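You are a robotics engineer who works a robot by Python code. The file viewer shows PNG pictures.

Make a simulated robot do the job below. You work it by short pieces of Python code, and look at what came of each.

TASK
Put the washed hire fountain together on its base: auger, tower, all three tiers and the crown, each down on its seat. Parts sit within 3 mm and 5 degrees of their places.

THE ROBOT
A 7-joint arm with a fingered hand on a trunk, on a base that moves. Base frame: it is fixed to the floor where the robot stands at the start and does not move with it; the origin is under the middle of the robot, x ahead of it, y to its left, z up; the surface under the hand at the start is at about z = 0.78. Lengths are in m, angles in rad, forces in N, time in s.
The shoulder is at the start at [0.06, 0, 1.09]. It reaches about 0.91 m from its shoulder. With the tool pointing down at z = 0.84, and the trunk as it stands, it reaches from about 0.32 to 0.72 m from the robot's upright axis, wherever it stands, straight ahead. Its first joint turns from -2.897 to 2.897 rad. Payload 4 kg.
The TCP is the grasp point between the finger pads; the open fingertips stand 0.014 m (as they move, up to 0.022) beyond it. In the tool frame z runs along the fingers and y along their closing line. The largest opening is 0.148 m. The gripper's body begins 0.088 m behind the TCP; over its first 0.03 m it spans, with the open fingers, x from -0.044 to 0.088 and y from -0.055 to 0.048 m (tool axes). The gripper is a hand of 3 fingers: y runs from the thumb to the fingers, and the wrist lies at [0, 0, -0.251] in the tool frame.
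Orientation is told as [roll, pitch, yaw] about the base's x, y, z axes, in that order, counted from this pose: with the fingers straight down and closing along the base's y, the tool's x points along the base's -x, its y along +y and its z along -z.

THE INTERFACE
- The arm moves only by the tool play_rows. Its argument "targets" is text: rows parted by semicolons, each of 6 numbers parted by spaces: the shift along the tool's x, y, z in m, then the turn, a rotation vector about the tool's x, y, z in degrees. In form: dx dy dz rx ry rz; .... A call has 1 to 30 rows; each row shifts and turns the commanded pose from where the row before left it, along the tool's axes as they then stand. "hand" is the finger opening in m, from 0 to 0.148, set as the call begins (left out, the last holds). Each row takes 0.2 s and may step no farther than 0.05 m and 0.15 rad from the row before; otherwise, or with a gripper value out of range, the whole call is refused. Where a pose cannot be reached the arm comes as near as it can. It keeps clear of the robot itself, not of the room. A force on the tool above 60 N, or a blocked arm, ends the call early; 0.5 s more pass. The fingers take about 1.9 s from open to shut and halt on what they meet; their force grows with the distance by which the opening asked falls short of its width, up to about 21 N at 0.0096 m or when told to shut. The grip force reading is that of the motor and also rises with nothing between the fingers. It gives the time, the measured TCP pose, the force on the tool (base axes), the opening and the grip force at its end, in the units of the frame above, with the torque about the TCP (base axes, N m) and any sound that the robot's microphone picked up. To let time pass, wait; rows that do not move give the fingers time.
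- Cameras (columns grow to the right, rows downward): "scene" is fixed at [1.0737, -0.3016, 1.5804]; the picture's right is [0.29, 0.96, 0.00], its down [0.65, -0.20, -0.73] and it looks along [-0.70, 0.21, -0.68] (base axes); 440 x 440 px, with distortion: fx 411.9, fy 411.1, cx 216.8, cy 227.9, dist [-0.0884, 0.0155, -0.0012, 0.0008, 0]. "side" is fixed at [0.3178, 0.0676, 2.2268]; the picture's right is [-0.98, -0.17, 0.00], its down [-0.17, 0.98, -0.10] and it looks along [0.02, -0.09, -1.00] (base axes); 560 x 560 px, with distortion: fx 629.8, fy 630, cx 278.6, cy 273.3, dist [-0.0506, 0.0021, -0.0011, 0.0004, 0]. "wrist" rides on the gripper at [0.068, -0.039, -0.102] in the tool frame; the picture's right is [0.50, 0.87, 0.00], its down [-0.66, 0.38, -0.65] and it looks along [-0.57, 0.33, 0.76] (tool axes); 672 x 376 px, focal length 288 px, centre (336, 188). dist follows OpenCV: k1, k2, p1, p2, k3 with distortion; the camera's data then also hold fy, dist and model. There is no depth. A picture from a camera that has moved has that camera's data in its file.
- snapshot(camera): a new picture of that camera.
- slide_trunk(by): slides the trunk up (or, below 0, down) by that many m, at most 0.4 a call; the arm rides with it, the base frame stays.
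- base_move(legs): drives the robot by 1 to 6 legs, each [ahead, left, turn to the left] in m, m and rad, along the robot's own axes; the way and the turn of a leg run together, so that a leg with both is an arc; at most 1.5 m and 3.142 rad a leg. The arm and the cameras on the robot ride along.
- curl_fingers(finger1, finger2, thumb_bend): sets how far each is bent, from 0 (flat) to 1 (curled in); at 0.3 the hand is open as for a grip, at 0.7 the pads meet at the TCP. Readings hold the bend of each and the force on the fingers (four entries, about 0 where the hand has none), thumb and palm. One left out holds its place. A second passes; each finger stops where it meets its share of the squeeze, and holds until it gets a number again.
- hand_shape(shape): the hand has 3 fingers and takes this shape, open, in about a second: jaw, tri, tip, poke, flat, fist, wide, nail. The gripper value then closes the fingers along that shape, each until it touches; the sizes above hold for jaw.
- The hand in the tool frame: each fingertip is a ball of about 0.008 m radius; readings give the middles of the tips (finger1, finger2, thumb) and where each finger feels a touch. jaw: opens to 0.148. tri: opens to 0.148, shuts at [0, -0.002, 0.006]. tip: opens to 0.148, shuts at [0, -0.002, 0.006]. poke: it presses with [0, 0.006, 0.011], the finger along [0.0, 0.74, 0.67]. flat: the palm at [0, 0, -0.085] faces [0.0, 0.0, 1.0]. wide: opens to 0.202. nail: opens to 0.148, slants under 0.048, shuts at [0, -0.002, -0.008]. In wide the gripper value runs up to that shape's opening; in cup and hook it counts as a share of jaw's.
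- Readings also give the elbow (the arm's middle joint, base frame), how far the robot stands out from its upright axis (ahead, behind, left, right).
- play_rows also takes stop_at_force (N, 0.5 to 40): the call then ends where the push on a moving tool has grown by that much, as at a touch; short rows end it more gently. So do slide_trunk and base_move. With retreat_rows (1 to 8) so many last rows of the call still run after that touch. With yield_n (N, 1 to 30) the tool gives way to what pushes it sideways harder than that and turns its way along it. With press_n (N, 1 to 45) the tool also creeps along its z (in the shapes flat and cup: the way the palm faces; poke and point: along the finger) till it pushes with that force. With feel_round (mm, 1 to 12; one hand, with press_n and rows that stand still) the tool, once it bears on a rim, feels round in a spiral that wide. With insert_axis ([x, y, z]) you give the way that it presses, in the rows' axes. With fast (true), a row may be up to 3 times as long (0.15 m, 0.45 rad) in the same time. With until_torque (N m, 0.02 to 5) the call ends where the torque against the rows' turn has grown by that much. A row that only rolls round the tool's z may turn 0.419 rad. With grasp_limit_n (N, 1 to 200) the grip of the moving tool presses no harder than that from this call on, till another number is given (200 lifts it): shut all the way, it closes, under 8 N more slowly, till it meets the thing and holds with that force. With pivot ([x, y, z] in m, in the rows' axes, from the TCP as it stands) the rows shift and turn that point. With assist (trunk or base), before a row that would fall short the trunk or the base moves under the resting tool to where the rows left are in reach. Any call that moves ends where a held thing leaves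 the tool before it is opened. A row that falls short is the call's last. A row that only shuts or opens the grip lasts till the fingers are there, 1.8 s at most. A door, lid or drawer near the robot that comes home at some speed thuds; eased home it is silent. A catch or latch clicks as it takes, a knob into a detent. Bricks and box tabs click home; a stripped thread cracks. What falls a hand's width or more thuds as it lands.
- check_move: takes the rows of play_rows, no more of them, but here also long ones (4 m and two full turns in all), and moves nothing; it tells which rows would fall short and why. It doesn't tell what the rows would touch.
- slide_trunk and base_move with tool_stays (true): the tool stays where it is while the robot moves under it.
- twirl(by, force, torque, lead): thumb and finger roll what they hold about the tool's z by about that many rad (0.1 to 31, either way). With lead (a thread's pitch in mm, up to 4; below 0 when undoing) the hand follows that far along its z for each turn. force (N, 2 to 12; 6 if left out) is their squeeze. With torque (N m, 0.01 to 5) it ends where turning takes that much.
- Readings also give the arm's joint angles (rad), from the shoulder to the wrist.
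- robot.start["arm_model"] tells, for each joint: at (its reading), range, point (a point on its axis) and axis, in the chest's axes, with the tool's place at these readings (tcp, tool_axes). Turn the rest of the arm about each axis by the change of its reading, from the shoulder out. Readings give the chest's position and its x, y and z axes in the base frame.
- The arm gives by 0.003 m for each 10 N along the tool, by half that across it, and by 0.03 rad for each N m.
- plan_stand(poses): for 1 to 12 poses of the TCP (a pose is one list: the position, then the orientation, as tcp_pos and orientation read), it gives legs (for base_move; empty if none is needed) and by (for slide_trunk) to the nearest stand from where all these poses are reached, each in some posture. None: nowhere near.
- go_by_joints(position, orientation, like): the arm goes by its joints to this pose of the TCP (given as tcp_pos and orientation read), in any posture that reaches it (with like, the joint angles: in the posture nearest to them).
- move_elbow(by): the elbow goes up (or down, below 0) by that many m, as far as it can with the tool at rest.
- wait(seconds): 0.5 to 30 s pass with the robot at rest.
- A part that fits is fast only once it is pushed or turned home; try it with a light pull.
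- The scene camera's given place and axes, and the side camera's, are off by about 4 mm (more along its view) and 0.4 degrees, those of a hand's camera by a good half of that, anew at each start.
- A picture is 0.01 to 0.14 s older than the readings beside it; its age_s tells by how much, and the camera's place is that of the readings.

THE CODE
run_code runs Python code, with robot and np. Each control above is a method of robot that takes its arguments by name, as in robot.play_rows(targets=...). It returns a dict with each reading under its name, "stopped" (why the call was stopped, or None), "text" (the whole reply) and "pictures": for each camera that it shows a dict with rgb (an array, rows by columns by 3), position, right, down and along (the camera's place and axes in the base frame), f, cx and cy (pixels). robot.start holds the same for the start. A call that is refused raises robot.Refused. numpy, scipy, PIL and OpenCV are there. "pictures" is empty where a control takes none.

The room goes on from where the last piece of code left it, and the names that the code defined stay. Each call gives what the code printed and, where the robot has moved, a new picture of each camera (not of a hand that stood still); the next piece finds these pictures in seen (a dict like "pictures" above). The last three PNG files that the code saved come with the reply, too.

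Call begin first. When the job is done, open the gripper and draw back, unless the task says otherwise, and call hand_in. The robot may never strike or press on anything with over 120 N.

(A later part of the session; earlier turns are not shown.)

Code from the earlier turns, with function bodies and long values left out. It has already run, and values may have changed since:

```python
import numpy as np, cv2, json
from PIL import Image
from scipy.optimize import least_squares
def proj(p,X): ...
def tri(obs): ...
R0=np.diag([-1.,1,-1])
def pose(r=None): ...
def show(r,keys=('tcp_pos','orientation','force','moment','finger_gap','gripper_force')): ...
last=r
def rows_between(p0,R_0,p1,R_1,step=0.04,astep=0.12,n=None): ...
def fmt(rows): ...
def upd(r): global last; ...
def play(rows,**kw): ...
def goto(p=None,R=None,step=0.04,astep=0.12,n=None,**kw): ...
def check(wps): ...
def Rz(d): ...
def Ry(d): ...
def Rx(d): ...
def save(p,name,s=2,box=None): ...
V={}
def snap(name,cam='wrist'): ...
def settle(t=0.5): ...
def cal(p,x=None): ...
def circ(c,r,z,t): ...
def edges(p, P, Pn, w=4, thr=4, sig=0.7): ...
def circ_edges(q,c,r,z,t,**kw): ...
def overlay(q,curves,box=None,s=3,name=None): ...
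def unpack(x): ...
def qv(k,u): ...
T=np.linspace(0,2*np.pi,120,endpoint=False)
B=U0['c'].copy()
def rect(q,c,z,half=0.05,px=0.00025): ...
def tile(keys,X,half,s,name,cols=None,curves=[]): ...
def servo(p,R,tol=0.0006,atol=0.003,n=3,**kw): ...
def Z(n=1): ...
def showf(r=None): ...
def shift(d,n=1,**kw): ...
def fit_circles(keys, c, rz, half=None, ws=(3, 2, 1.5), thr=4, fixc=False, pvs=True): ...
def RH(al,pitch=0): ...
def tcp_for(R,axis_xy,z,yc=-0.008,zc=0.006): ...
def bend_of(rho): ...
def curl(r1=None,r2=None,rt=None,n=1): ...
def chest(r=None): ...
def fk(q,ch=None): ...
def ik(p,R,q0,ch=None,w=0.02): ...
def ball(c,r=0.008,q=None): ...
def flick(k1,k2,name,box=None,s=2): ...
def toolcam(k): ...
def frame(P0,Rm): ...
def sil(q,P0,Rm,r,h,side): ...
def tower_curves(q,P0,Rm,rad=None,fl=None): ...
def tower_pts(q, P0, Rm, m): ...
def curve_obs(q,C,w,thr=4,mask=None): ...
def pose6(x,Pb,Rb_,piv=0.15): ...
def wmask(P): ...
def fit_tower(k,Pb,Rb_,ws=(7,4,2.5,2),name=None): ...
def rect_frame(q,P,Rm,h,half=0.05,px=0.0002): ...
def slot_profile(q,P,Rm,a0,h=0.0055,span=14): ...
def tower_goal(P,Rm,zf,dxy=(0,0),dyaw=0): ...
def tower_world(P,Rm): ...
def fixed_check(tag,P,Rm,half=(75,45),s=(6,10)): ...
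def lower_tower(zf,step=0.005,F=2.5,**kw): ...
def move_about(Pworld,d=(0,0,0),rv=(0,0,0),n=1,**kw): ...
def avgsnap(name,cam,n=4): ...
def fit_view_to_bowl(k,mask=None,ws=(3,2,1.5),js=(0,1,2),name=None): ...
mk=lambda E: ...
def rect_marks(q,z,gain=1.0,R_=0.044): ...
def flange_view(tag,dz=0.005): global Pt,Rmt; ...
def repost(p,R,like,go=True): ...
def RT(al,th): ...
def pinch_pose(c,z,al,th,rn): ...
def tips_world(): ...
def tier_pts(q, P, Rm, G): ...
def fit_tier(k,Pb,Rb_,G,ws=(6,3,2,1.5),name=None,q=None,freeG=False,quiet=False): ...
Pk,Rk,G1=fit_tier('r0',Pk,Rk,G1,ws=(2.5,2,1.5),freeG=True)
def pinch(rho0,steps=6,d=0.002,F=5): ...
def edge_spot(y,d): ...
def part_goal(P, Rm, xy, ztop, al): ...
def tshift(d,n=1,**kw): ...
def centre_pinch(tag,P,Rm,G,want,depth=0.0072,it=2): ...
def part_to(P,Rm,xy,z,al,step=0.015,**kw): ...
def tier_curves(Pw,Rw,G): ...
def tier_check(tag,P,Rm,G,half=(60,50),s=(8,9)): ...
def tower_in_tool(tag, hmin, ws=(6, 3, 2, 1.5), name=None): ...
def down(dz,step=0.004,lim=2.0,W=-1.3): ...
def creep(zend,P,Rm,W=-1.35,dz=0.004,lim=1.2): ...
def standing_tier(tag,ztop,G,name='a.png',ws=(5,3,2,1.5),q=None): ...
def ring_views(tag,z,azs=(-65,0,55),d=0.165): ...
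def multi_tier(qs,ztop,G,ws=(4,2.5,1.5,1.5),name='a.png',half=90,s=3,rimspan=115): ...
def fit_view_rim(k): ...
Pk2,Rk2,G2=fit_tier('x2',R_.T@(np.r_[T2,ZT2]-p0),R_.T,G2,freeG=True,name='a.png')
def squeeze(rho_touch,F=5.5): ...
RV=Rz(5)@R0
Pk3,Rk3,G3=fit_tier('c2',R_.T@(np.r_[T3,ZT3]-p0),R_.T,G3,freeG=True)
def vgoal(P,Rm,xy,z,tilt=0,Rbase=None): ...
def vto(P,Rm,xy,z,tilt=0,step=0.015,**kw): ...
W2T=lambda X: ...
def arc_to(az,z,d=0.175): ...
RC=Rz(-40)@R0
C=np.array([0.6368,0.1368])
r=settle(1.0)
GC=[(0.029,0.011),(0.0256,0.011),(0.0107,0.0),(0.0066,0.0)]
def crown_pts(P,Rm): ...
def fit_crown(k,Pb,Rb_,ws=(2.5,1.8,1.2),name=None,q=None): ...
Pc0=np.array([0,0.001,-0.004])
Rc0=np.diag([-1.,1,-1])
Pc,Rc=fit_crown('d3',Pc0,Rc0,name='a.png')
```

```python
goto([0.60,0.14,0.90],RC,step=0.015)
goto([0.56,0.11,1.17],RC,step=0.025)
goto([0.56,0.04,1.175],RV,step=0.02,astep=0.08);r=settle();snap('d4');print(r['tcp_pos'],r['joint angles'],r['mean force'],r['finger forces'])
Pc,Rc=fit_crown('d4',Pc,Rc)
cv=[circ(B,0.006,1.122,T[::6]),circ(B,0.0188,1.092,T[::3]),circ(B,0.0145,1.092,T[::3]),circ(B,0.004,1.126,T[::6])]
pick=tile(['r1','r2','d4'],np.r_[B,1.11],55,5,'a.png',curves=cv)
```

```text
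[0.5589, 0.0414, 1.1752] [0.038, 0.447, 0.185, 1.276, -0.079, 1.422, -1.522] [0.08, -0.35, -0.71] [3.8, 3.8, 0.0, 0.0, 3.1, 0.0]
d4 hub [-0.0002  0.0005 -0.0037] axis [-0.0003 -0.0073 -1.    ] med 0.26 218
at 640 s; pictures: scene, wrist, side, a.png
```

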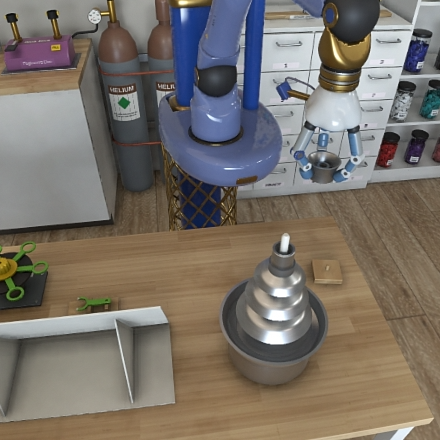

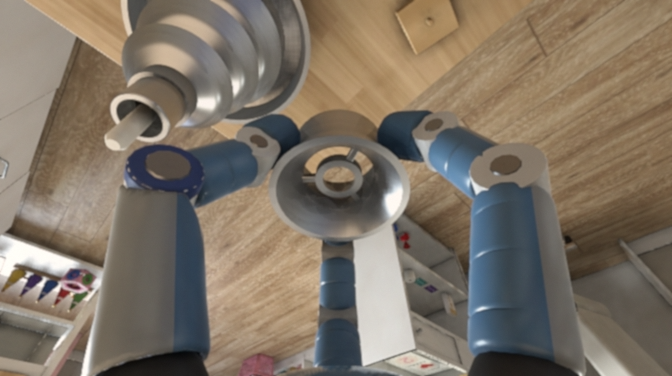

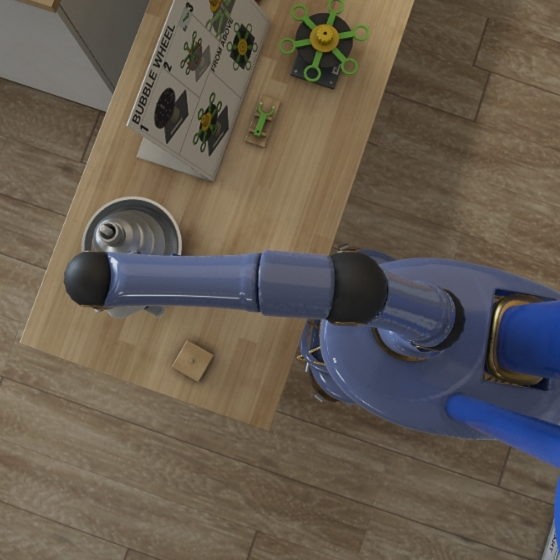

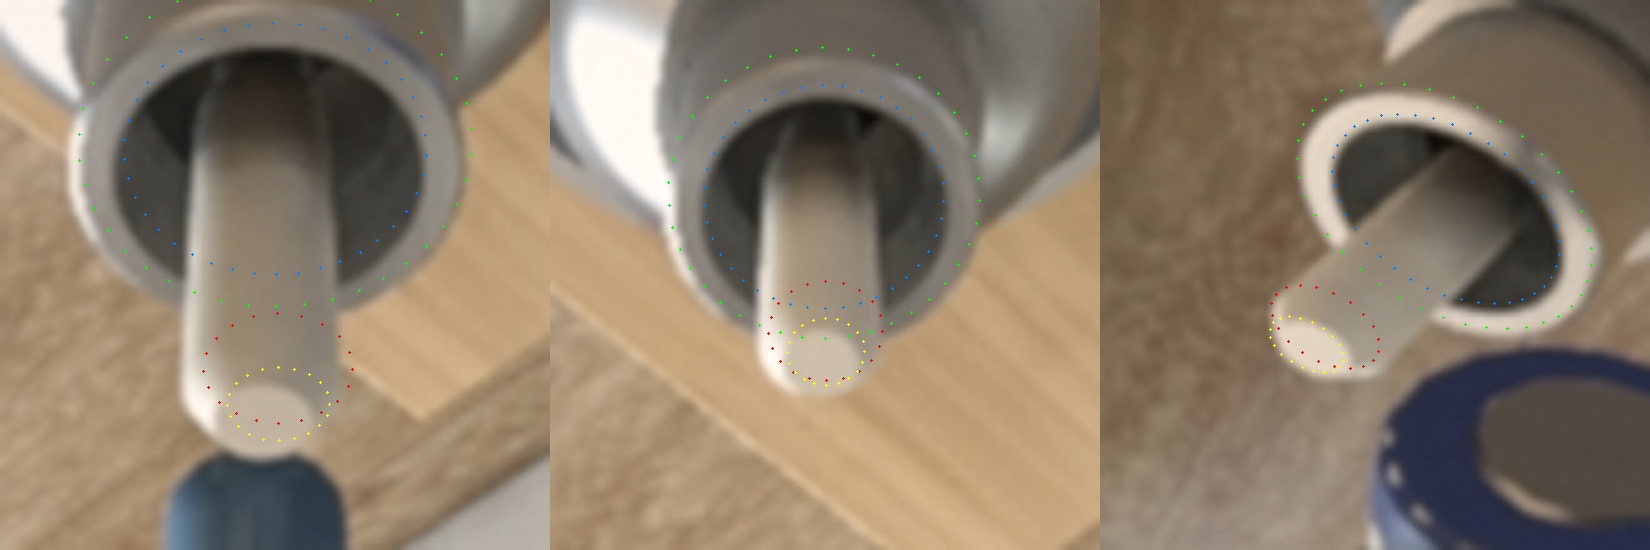

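```python
goto([0.60,-0.0,1.172],Rz(-70)@R0,step=0.02,astep=0.1);r=settle();snap('d5');print(r['tcp_pos'],r['joint angles'])
goto([0.56,-0.07,1.172],Rz(-20)@R0,step=0.02,astep=0.1)
goto([0.585,-0.11,1.172],Rz(50)@R0,step=0.02,astep=0.1);r=settle();snap('d6');print(r['tcp_pos'],r['joint angles'])
pick=tile(['r0','r1','r2','d4','d5','d6'],np.r_[B,1.11],55,5,'a.png',cols=3,curves=cv)
```

```text
[0.6017, -0.001, 1.1731] [-0.038, 0.59, -0.063, 1.051, 0.033, 1.503, -0.37]
[0.5864, -0.1101, 1.1721] [0.365, 0.585, 0.29, 1.082, -0.159, 1.494, -2.553]
at 650 s; pictures: scene, wrist, side, a.png
```

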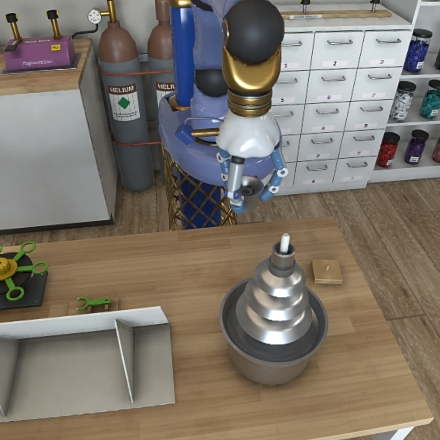

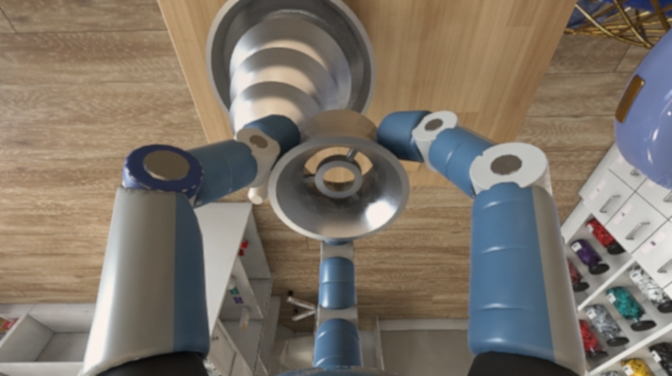

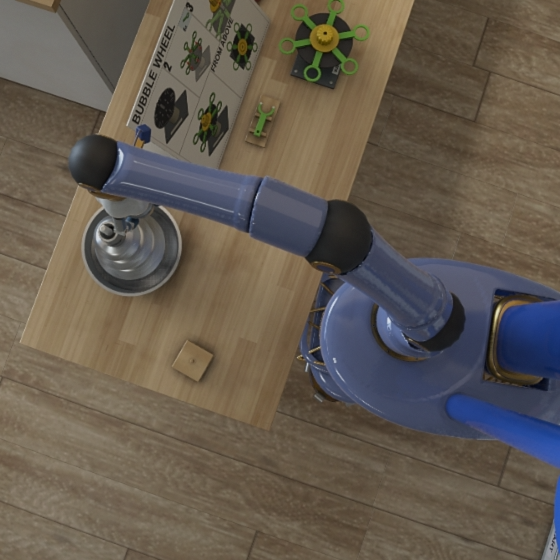

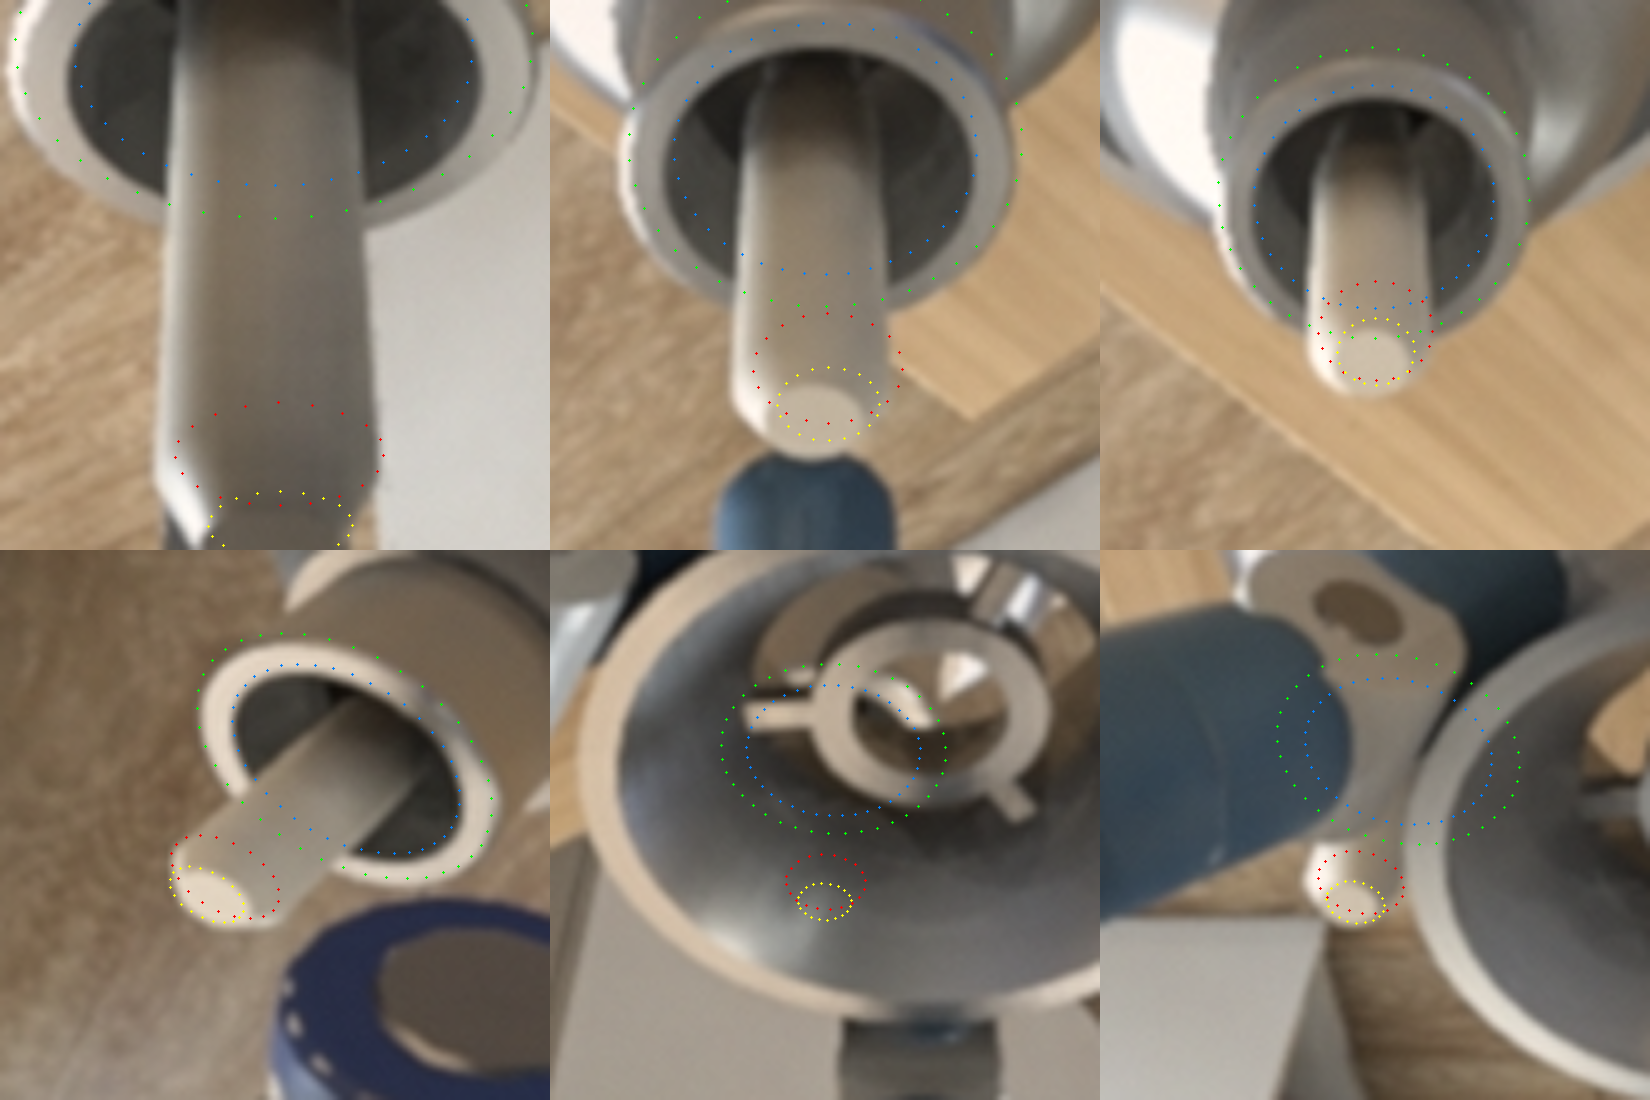

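```python
print(tri([pick(813,421),pick(1371,362),pick(211,895),pick(1349,901)]))
Ct,rzt,Qs=fit_circles(['r0','r1','r2','d4'],B+[0.001,0],[(0.0145,1.093)],ws=(3,2,1.5),thr=5)
cv=[circ(Ct,0.0188,rzt[0,1],T[::3]),circ(Ct,*rzt[0],T[::3])]
tile(Qs,np.r_[B,1.10],70,3,'a.png',cols=4,curves=cv)
```

```text
(array([ 0.6537, -0.0616,  1.1255]), [array([ 1.4, -2. ]), array([-0.3, -0.5]), array([-0.4,  1.2]), array([-0.4,  0.2])])
c [ 0.653  -0.0613] rz [[0.0148, 1.0943]] med 0.13
at 650 s; pictures: a.png
```

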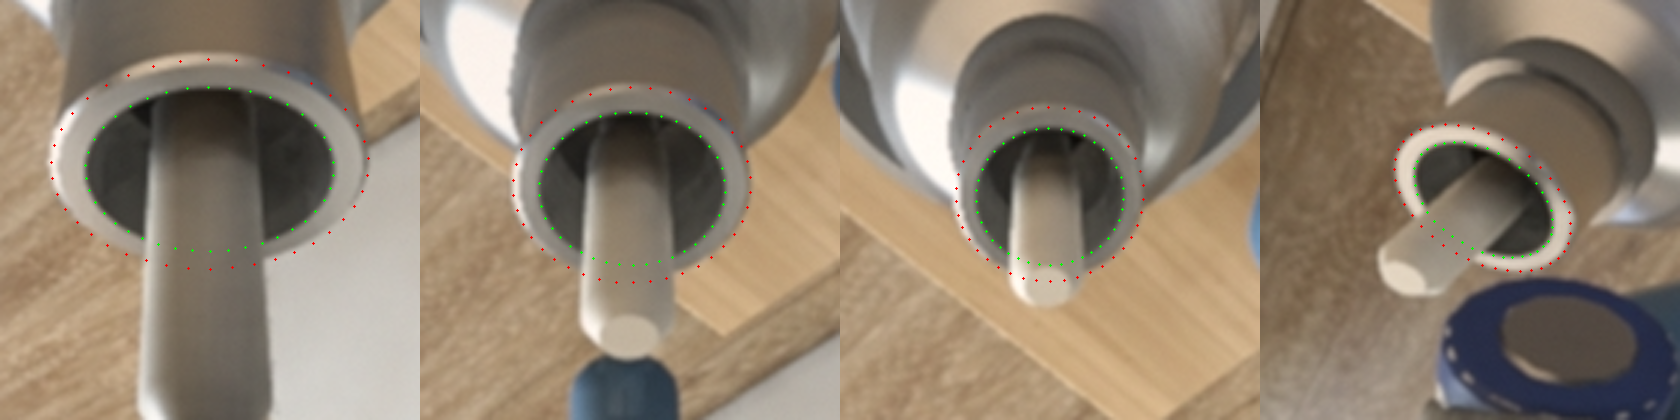

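```python
XY=np.array([0.6532,-0.0615])
goto([0.57,-0.07,1.175],RV,step=0.02,astep=0.1);settle();snap('d7');Pc,Rc=fit_crown('d7',Pc,Rc)
check([vgoal(Pc,Rc,XY-[0.03,0],1.172,5),vgoal(Pc,Rc,XY,1.166,4),vgoal(Pc,Rc,XY,1.150,0)])
vto(Pc,Rc,XY-[0.03,0],1.172,5)
vto(Pc,Rc,XY,1.166,4,step=0.008,stop_at_force=3);r=settle();snap('d8');snap('d8s','scene');print(tower_world(Pc,Rc),r['mean force'])
```

```text
d7 hub [-0.0004  0.0005 -0.0036] axis [-0.001 -0.004 -1.   ] med 0.3 219
every row is in reach
fingertips at the last pose, as now bent (base frame): [[0.628, -0.05, 1.143], [0.677, -0.044, 1.143], [0.656, -0.088, 1.142]]
top [ 0.6243 -0.0612  1.1726] ax [-0.0878  0.0075  0.9961] [0.0, 1.2, -0.6] [4.7, 4.8, 0.1, 0.0, 4.2, 0.1] [0.194, 0.606, 0.164, 1.044, -0.101, 1.407, -1.707]
top [ 0.6548 -0.0611  1.1658] ax [-0.0725  0.0033  0.9974] [0.7, -0.6, -0.8] [4.7, 4.9, 0.0, 0.0, 4.1, 0.0] [0.168, 0.759, 0.161, 0.792, -0.113, 1.524, -1.719]
(array([ 0.6546, -0.0611,  1.1658]), array([[ 0.993 , -0.0931, -0.0725],
       [ 0.0936,  0.9956,  0.0033],
       [ 0.0719, -0.01  ,  0.9974]])) [0.04, 0.0, -0.36]
at 656 s; pictures: scene, wrist, side
```

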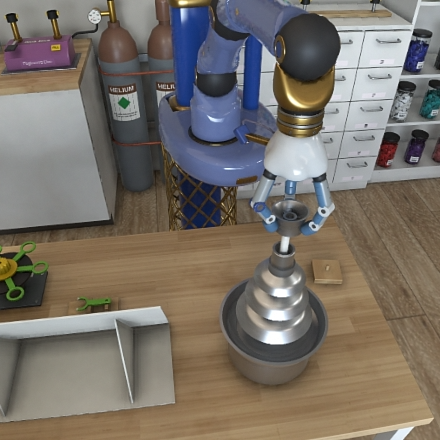

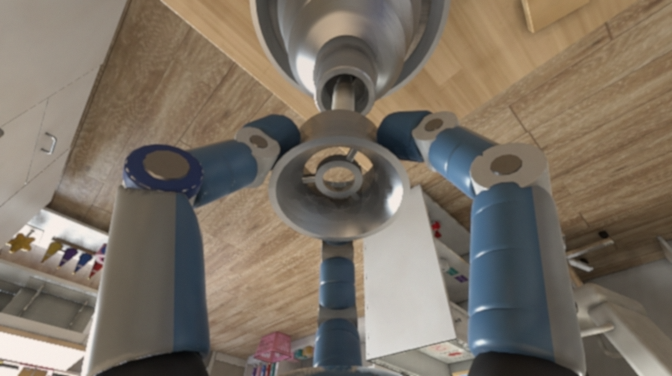

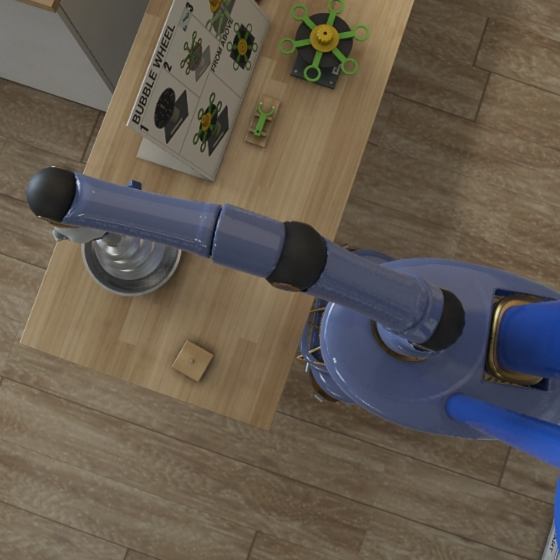

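```python
vto(Pc,Rc,XY,1.148,0,step=0.005,stop_at_force=3);settle()
vto(Pc,Rc,XY,1.1365,0,step=0.004,stop_at_force=2.5);r=settle();snap('d9');print(tower_world(Pc,Rc),r['mean force'])
Pc,Rc=fit_crown('d9',Pc,Rc)
q=toolcam('d9')
axis_c=[Pc+circ([0,0],0.004,-0.0105,T[::6])@Rc.T,Pc+circ([0,0],0.006,-0.0145,T[::6])@Rc.T,Pc+circ([0,0],0.006,-0.04,T[::6])@Rc.T,Pc+circ([0,0],0.0148,-0.042,T[::3])@Rc.T]
overlay(q,axis_c,box=(260,70,420,240),s=6,name='a.png')
```

```text
top [ 0.6519 -0.0622  1.1479] ax [-0.0004  0.005   1.    ] [-0.6, 0.5, 0.6] [4.6, 4.9, 0.1, 0.1, 4.2, 0.0] [0.155, 0.836, 0.154, 0.705, -0.122, 1.604, -1.716]
top [ 0.6528 -0.0615  1.1373] ax [ 0.0076 -0.0063  1.    ] [-0.1, -0.3, -0.6] [4.5, 4.9, 0.1, 0.1, 4.2, 0.0] [0.161, 0.843, 0.157, 0.726, -0.115, 1.585, -1.716]
(array([ 0.6526, -0.0613,  1.1378]), array([[ 0.9962, -0.0868,  0.0076],
       [ 0.0869,  0.9962, -0.0063],
       [-0.007 ,  0.007 ,  1.    ]])) [-0.2, 0.11, -0.31]
d9 hub [-0.0005  0.0006 -0.0035] axis [ 0.0017 -0.0059 -1.    ] med 0.32 226
at 659 s; pictures: scene, wrist, side, a.png
```

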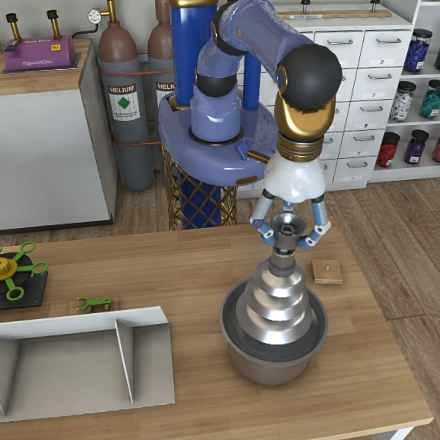

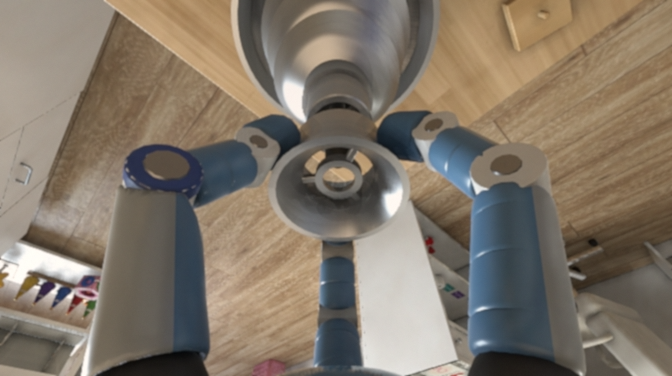

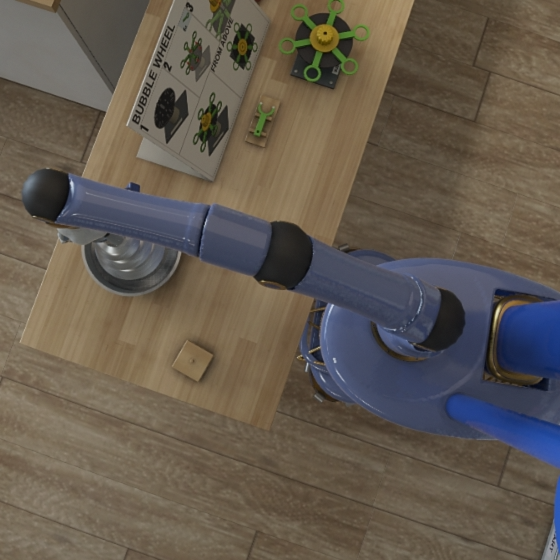

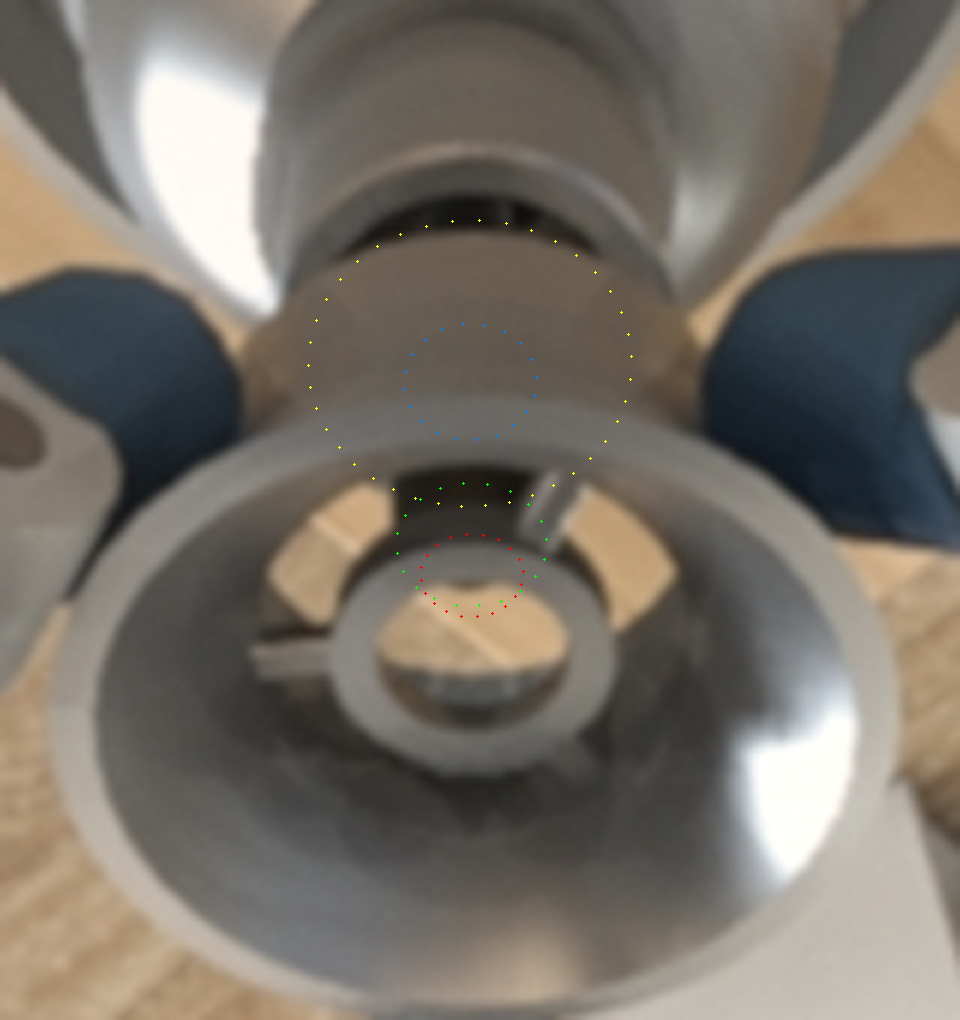

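```python
u=np.array([np.cos(np.radians(35)),np.sin(np.radians(35)),0])
shift(-0.0009*u+[0,0,-0.004],2);r=settle();print(tower_world(Pc,Rc)[0],r['mean force']);snap('e0')
shift([0,0,-0.003],2);r=settle();print(tower_world(Pc,Rc)[0],r['mean force']);snap('e1')
ims=[]
for k in ['e0','e1']:
    q=toolcam(k);gap=(V[k]['tcp']+V[k]['Rt']@Pc)[2]-1.1258
    ac=[Pc+circ([0,0],0.004,-gap,T[::6])@Rc.T,Pc+circ([0,0],0.0148,-gap-0.0315,T[::3])@Rc.T]
    overlay(q,ac,box=(280,80,400,220),s=6,name='a.png');ims.append(np.array(Image.open('a.png')))
Image.fromarray(np.hstack(ims)).save('a.png')
```

```text
[ 0.6535 -0.0615  1.1348] [0.07, -0.28, -0.48]
[ 0.6527 -0.0617  1.1309] [0.24, -0.1, -0.18]
at 662 s; pictures: scene, wrist, side, a.png
```

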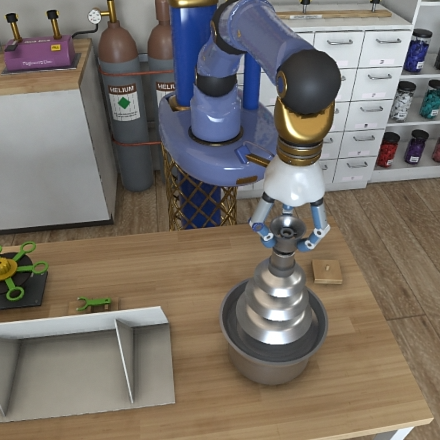

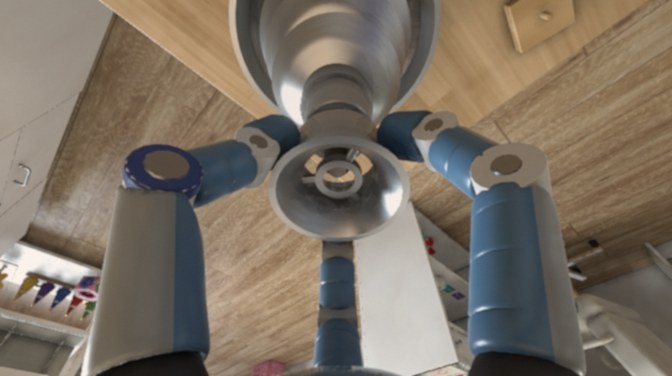

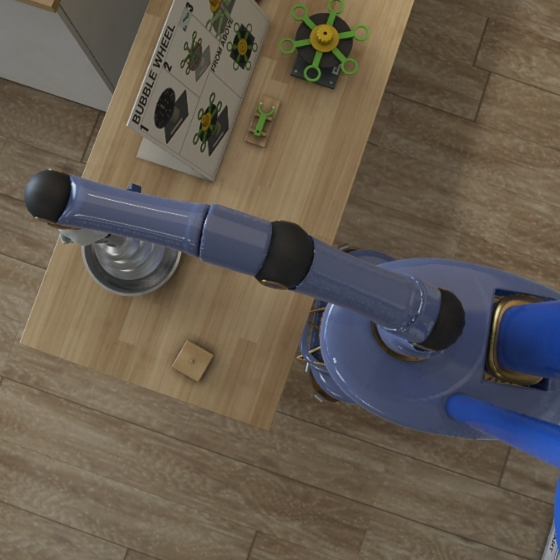

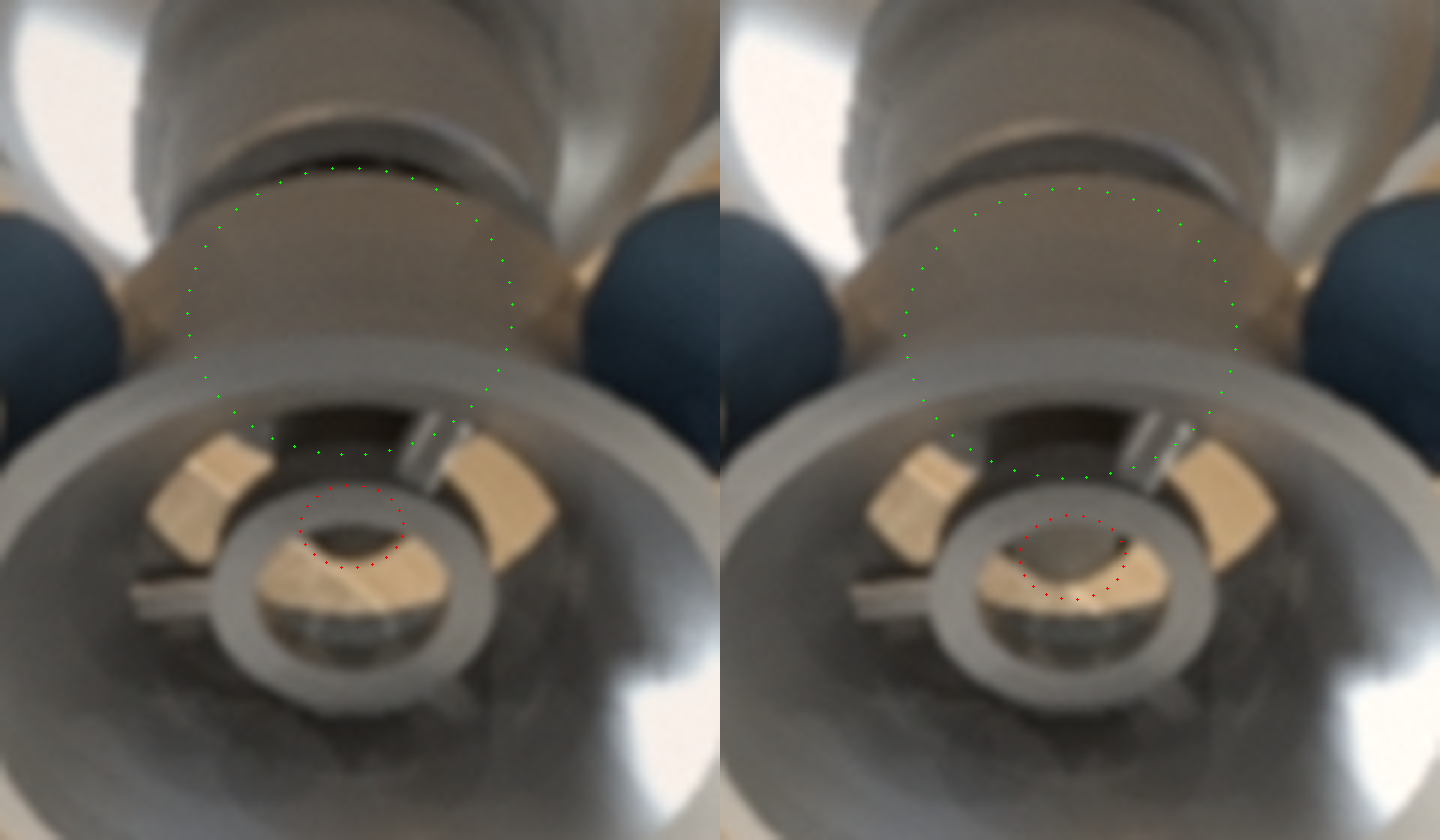

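```python
lf=np.array([0.574,-0.823,0])
shift(-0.0007*u+0.0003*lf+[0,0,-0.002],2);r=settle();print(tower_world(Pc,Rc)[0],r['mean force'])
f=creep(1.119,Pc,Rc,W=-0.35,dz=0.003,lim=1.2);snap('e2')
Pc,Rc=fit_crown('e2',Pc,Rc)
q=toolcam('e2');gap=(V['e2']['tcp']+V['e2']['Rt']@Pc)[2]-1.1258
overlay(q,[Pc+circ([0,0],0.004,-gap,T[::6])@Rc.T],box=(260,80,420,240),s=6,name='a.png')
```

```text
[ 0.6518 -0.0627  1.1296] [-0.14, 0.05, -0.53]
[ 0.6518 -0.0613  1.1263] [-0.11 -0.04 -0.18] [4.6, 4.8, 0.0, 0.0, 4.2, 0.0]
[ 0.6522 -0.0625  1.1222] [-0.12  0.42  0.11] [4.6, 4.7, 0.0, 0.0, 4.2, 0.1]
[ 0.652  -0.0613  1.1193] [-0.45  0.27 -0.23] [4.3, 4.6, 0.0, 0.1, 4.4, 0.0]
[ 0.6515 -0.0615  1.1176] [ 0.09  0.11 -0.03] [4.4, 4.6, 0.0, 0.0, 4.5, 0.0]
e2 hub [ 0.0001  0.0004 -0.0039] axis [ 0.0092 -0.0058 -0.9999] med 0.27 198
at 669 s; pictures: scene, wrist, side, a.png
```

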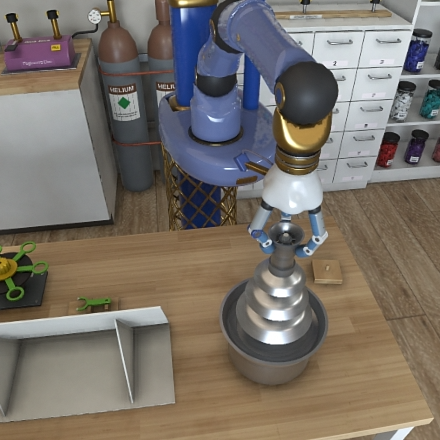

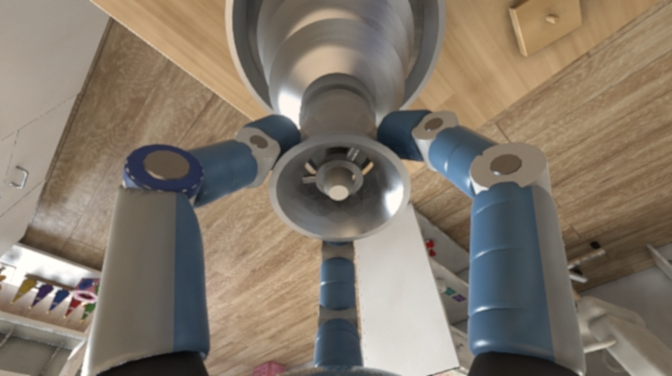

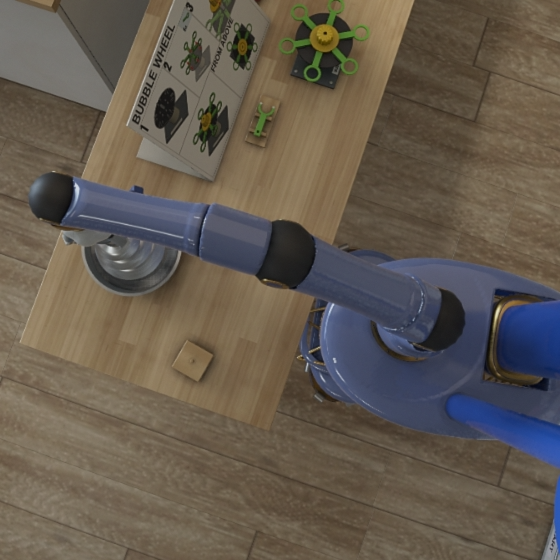

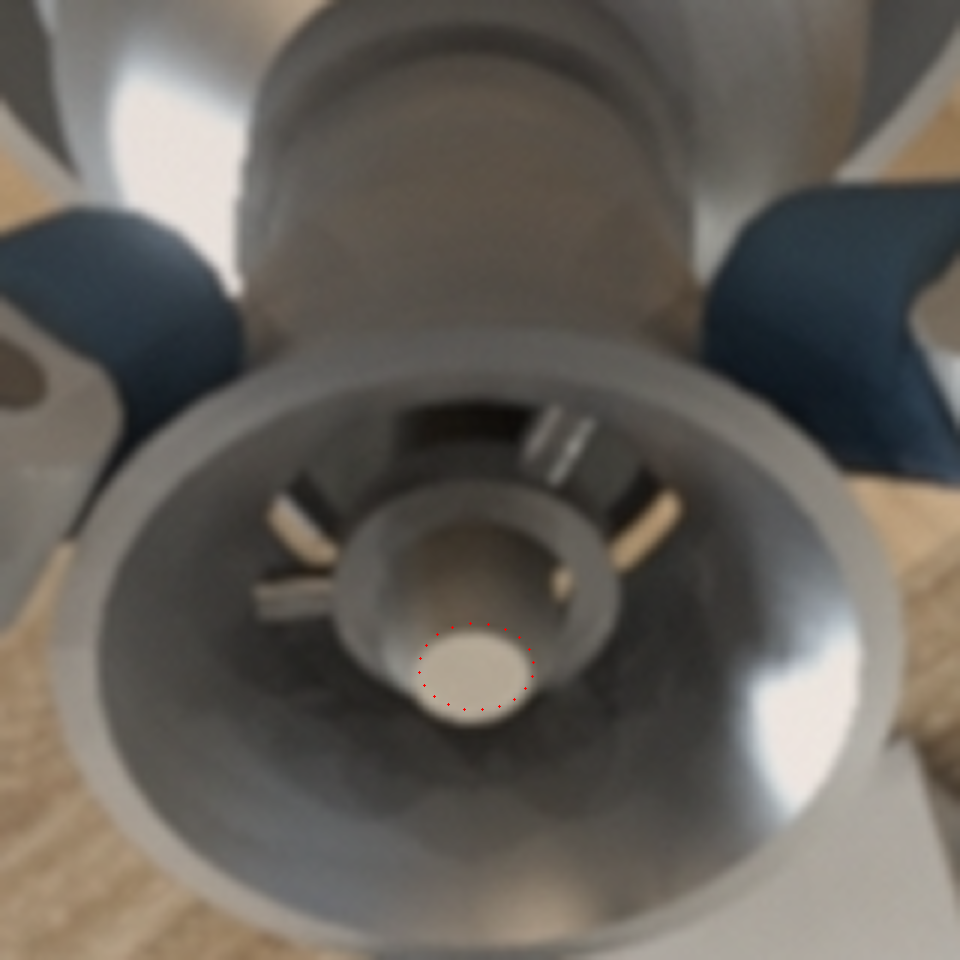

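```python
shift(0.0004*u+0.0003*lf+[0,0,-0.001],2);r=settle();print(tower_world(Pc,Rc)[0],r['mean force'])
f=creep(1.096,Pc,Rc,W=-0.35,dz=0.002,lim=1.5);snap('e3');snap('e3s','scene')
Pc,Rc=fit_crown('e3',Pc,Rc);print(tower_world(Pc,Rc))
```

```text
[ 0.6514 -0.0626  1.117 ] [-0.47, -0.01, -0.58]
[ 0.6522 -0.0621  1.1127] [-0.65  0.1   1.08] [4.7, 3.7, 0.0, 0.0, 4.5, 0.0]
[ 0.652  -0.0621  1.1124] [-0.88  0.04  0.31] [4.7, 3.7, 0.0, 0.1, 4.4, 0.0]
[ 0.6528 -0.0619  1.1093] [-0.96 -0.09  0.07] [4.8, 4.2, 0.0, 0.0, 4.7, 0.0]
[ 0.6512 -0.0625  1.1079] [-1.22  0.33 -0.01] [4.9, 3.7, 0.0, 0.0, 4.1, 0.0]
[ 0.6522 -0.0615  1.1057] [-1.38  0.1  -0.22] [4.7, 4.2, 0.0, 0.1, 4.8, 0.1]
[ 0.6516 -0.0621  1.1043] [-1.18 -0.11  0.26] [4.8, 4.3, 0.0, 0.0, 4.8, 0.0]
[ 0.6518 -0.0612  1.1031] [-0.6  -0.02  0.12] [4.9, 4.1, 0.0, 0.1, 4.9, 0.1]
[ 0.6512 -0.0617  1.1007] [-1.05 -0.15  0.04] [4.9, 4.2, 0.0, 0.0, 5.0, 0.0]
[ 0.6515 -0.0628  1.0996] [-1.36  0.09  2.22] [5.0, 3.9, 0.0, 0.1, 4.7, 0.0]
e3 hub [ 0.0002  0.0007 -0.004 ] axis [ 0.0028  0.0026 -1.    ] med 0.32 207
(array([ 0.6515, -0.0625,  1.0997]), array([[ 0.9962, -0.0868,  0.0032],
       [ 0.0868,  0.9962, -0.0002],
       [-0.0032,  0.0004,  1.    ]]))
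at 681 s; pictures: scene, wrist, side
```

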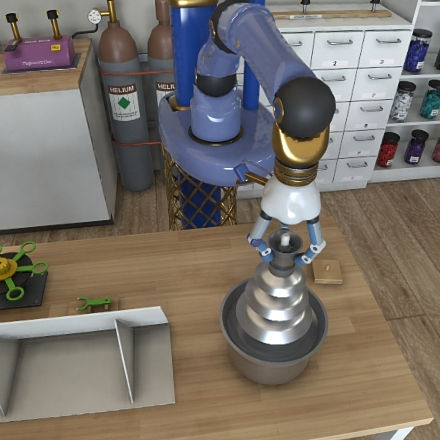

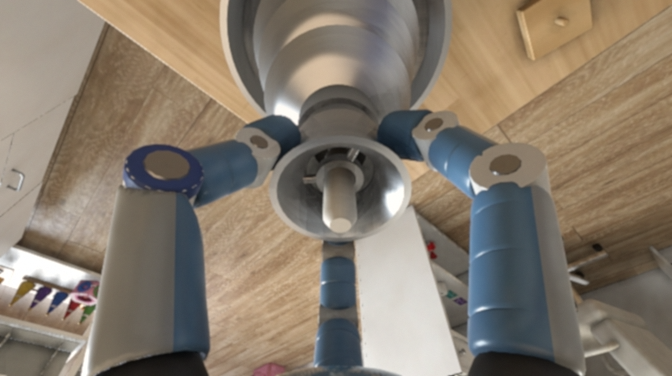

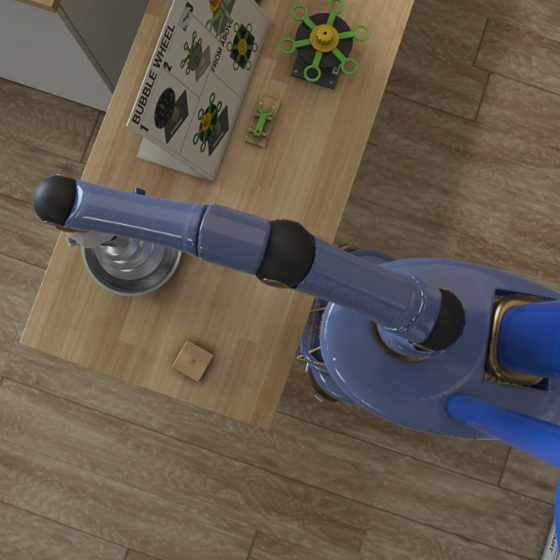

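```python
shift([-0.0007,0,-0.0008],2);r=settle();print(tower_world(Pc,Rc)[0],r['mean force'],r['finger forces'])
shift([0,0,0.0012],1);r=settle();print(tower_world(Pc,Rc)[0],r['mean force'],r['finger forces']);snap('e4')
Pc,Rc=fit_crown('e4',Pc,Rc);print(tower_world(Pc,Rc))
play(Z(8),hand=0.09);r=settle();snap('e5');print(r['mean force'],r['finger forces'],tips_world())
Pc5,Rc5=fit_crown('e5',Pc,Rc,name='a.png');print(tower_world(Pc5,Rc5))
```

```text
[ 0.6513 -0.0625  1.0995] [-0.44, -0.67, 2.88] [5.1, 4.6, 0.0, 0.0, 4.8, 0.0]
[ 0.6512 -0.0625  1.0997] [-0.45, -0.26, 1.22] [4.9, 4.7, 0.0, 0.0, 4.7, 0.0]
e4 hub [ 0.0001  0.0006 -0.0041] axis [ 0.0008  0.0033 -1.    ] med 0.28 203
(array([ 0.6513, -0.0626,  1.0998]), array([[ 0.9962, -0.0868,  0.0042],
       [ 0.0868,  0.9962,  0.0007],
       [-0.0042, -0.0003,  1.    ]]))
[-0.01, -0.17, 0.44] [0.0, 0.0, 0.0, 0.0, 0.0, 0.0] [[ 0.6031 -0.0401  1.0898]
 [ 0.6943 -0.0337  1.089 ]
 [ 0.6561 -0.116   1.0893]]
e5 hub [-0.0002  0.0008 -0.0042] axis [ 0.0057 -0.0036 -1.    ] med 0.27 196
(array([ 0.6518, -0.0624,  1.0994]), array([[ 0.9962, -0.0868,  0.0009],
       [ 0.0868,  0.9962, -0.0065],
       [-0.0003,  0.0066,  1.    ]]))
at 686 s; pictures: scene, wrist, side, a.png
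```

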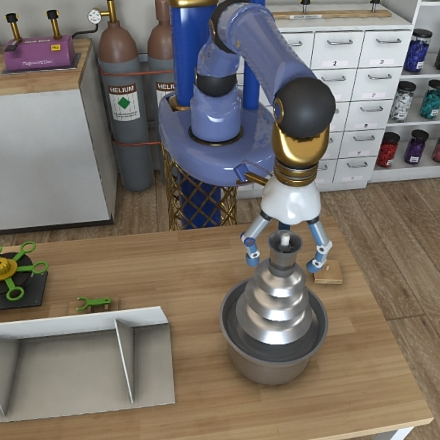

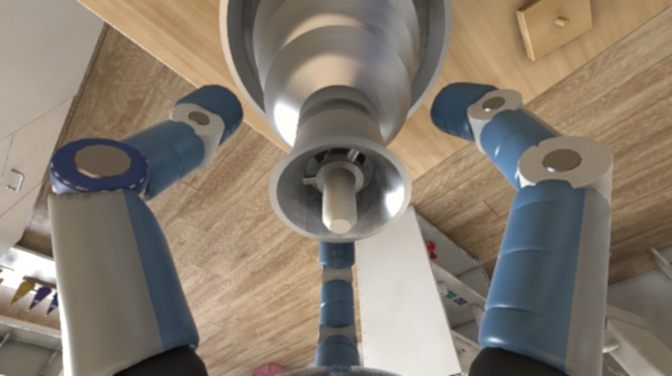

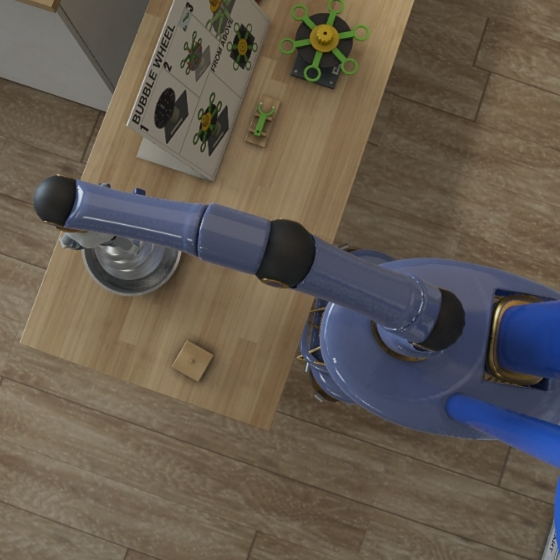

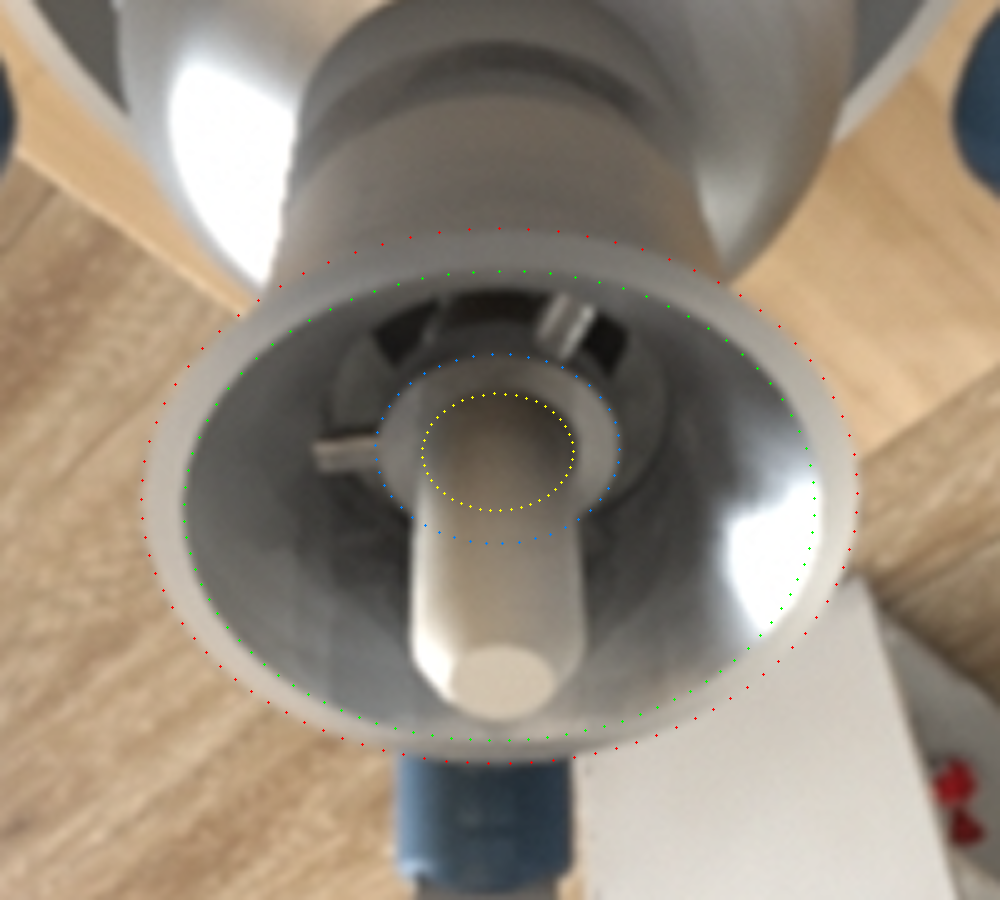

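```python
p,_=pose()
goto(np.r_[p[:2],1.15],RV,step=0.012,stop_at_force=4);r=settle();snap('f0');print(r['tcp_pos'],r['mean force'])
goto(np.r_[B[0]-0.05,B[1],1.168],RV,step=0.02)
goto(np.r_[B[0]-0.18,B[1],1.168],RV,step=0.04);settle()
r=upd(robot.hand_shape(shape='wide'))
ks=ring_views('fa',1.10,azs=(-60,0,50),d=0.175)
# yawed views so that the middle finger does not hide the column
def side_view(name,az,z,dy=22,d=0.185):
    R=Rz(az-30+dy)@R0;p=np.r_[B-d*np.array([np.cos(np.radians(az)),np.sin(np.radians(az))]),z]
    goto(p,R);settle();snap(name);print(name,last['tcp_pos'],np.min(np.linalg.norm(tips_world()[:,:2]-B,axis=1)))
side_view('fb0',25,1.08,22);side_view('fb1',0,1.05,-22);side_view('fb2',-30,1.08,-22)
qs=[cal(V[k]) for k in ks+['fb0','fb1','fb2']]
for zt,G in [(0.9695,G1),(1.0175,G2),(1.0633,G3)]: multi_tier(qs,zt,G)
cv=[circ(B,0.029,1.1105,T[::3]),circ(B,0.0222,1.0765,T[::3]),circ(B,G3[0],1.0633-G3[3],T[::2]),circ(B,G2[0],1.0175-G2[3],T[::2]),circ(B,G1[0],0.9695-G1[3],T[::2])]
tile(qs,np.r_[B,1.02],135,2,'a.png',cols=3,curves=cv)
```

```text
[0.6521, -0.0631, 1.1487] [-0.3, 0.5, 0.08]
-60 [0.5638, 0.0887, 1.0986] [-0.178, 0.518, 0.002, 1.396, -0.005, 1.229, 0.176]
0 [0.4771, -0.0626, 1.0988] [0.213, 0.26, 0.079, 1.791, -0.017, 1.1, -1.173]
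50 [0.5398, -0.1963, 1.0999] [0.485, 0.531, 0.15, 1.381, -0.082, 1.232, -2.248]
fb0 [0.4833, -0.1414, 1.0814] 0.09526363476620389
fb1 [0.4694, -0.0616, 1.049] 0.09156877269394811
fb2 [0.4908, 0.0329, 1.0814] 0.09489108396918584
top [ 0.6521 -0.0622  0.9692] off [-0.2041 -0.3821] rim centre [ 0.652  -0.0619  0.919 ] axis [ 0.003  -0.0053  1.    ] tilt 0.35 med 0.39 439
top [ 0.6525 -0.0627  1.017 ] off [ 0.2078 -0.9493] rim centre [ 0.652  -0.062   0.9728] axis [ 0.0121 -0.0166  0.9998] tilt 1.18 med 0.41 426
top [ 0.6528 -0.0618  1.0631] off [ 0.4449 -0.0326] rim centre [ 0.6525 -0.0612  1.0244] axis [ 0.0073 -0.0166  0.9998] tilt 1.04 med 0.42 425
at 710 s; pictures: scene, wrist, side, a.png
```

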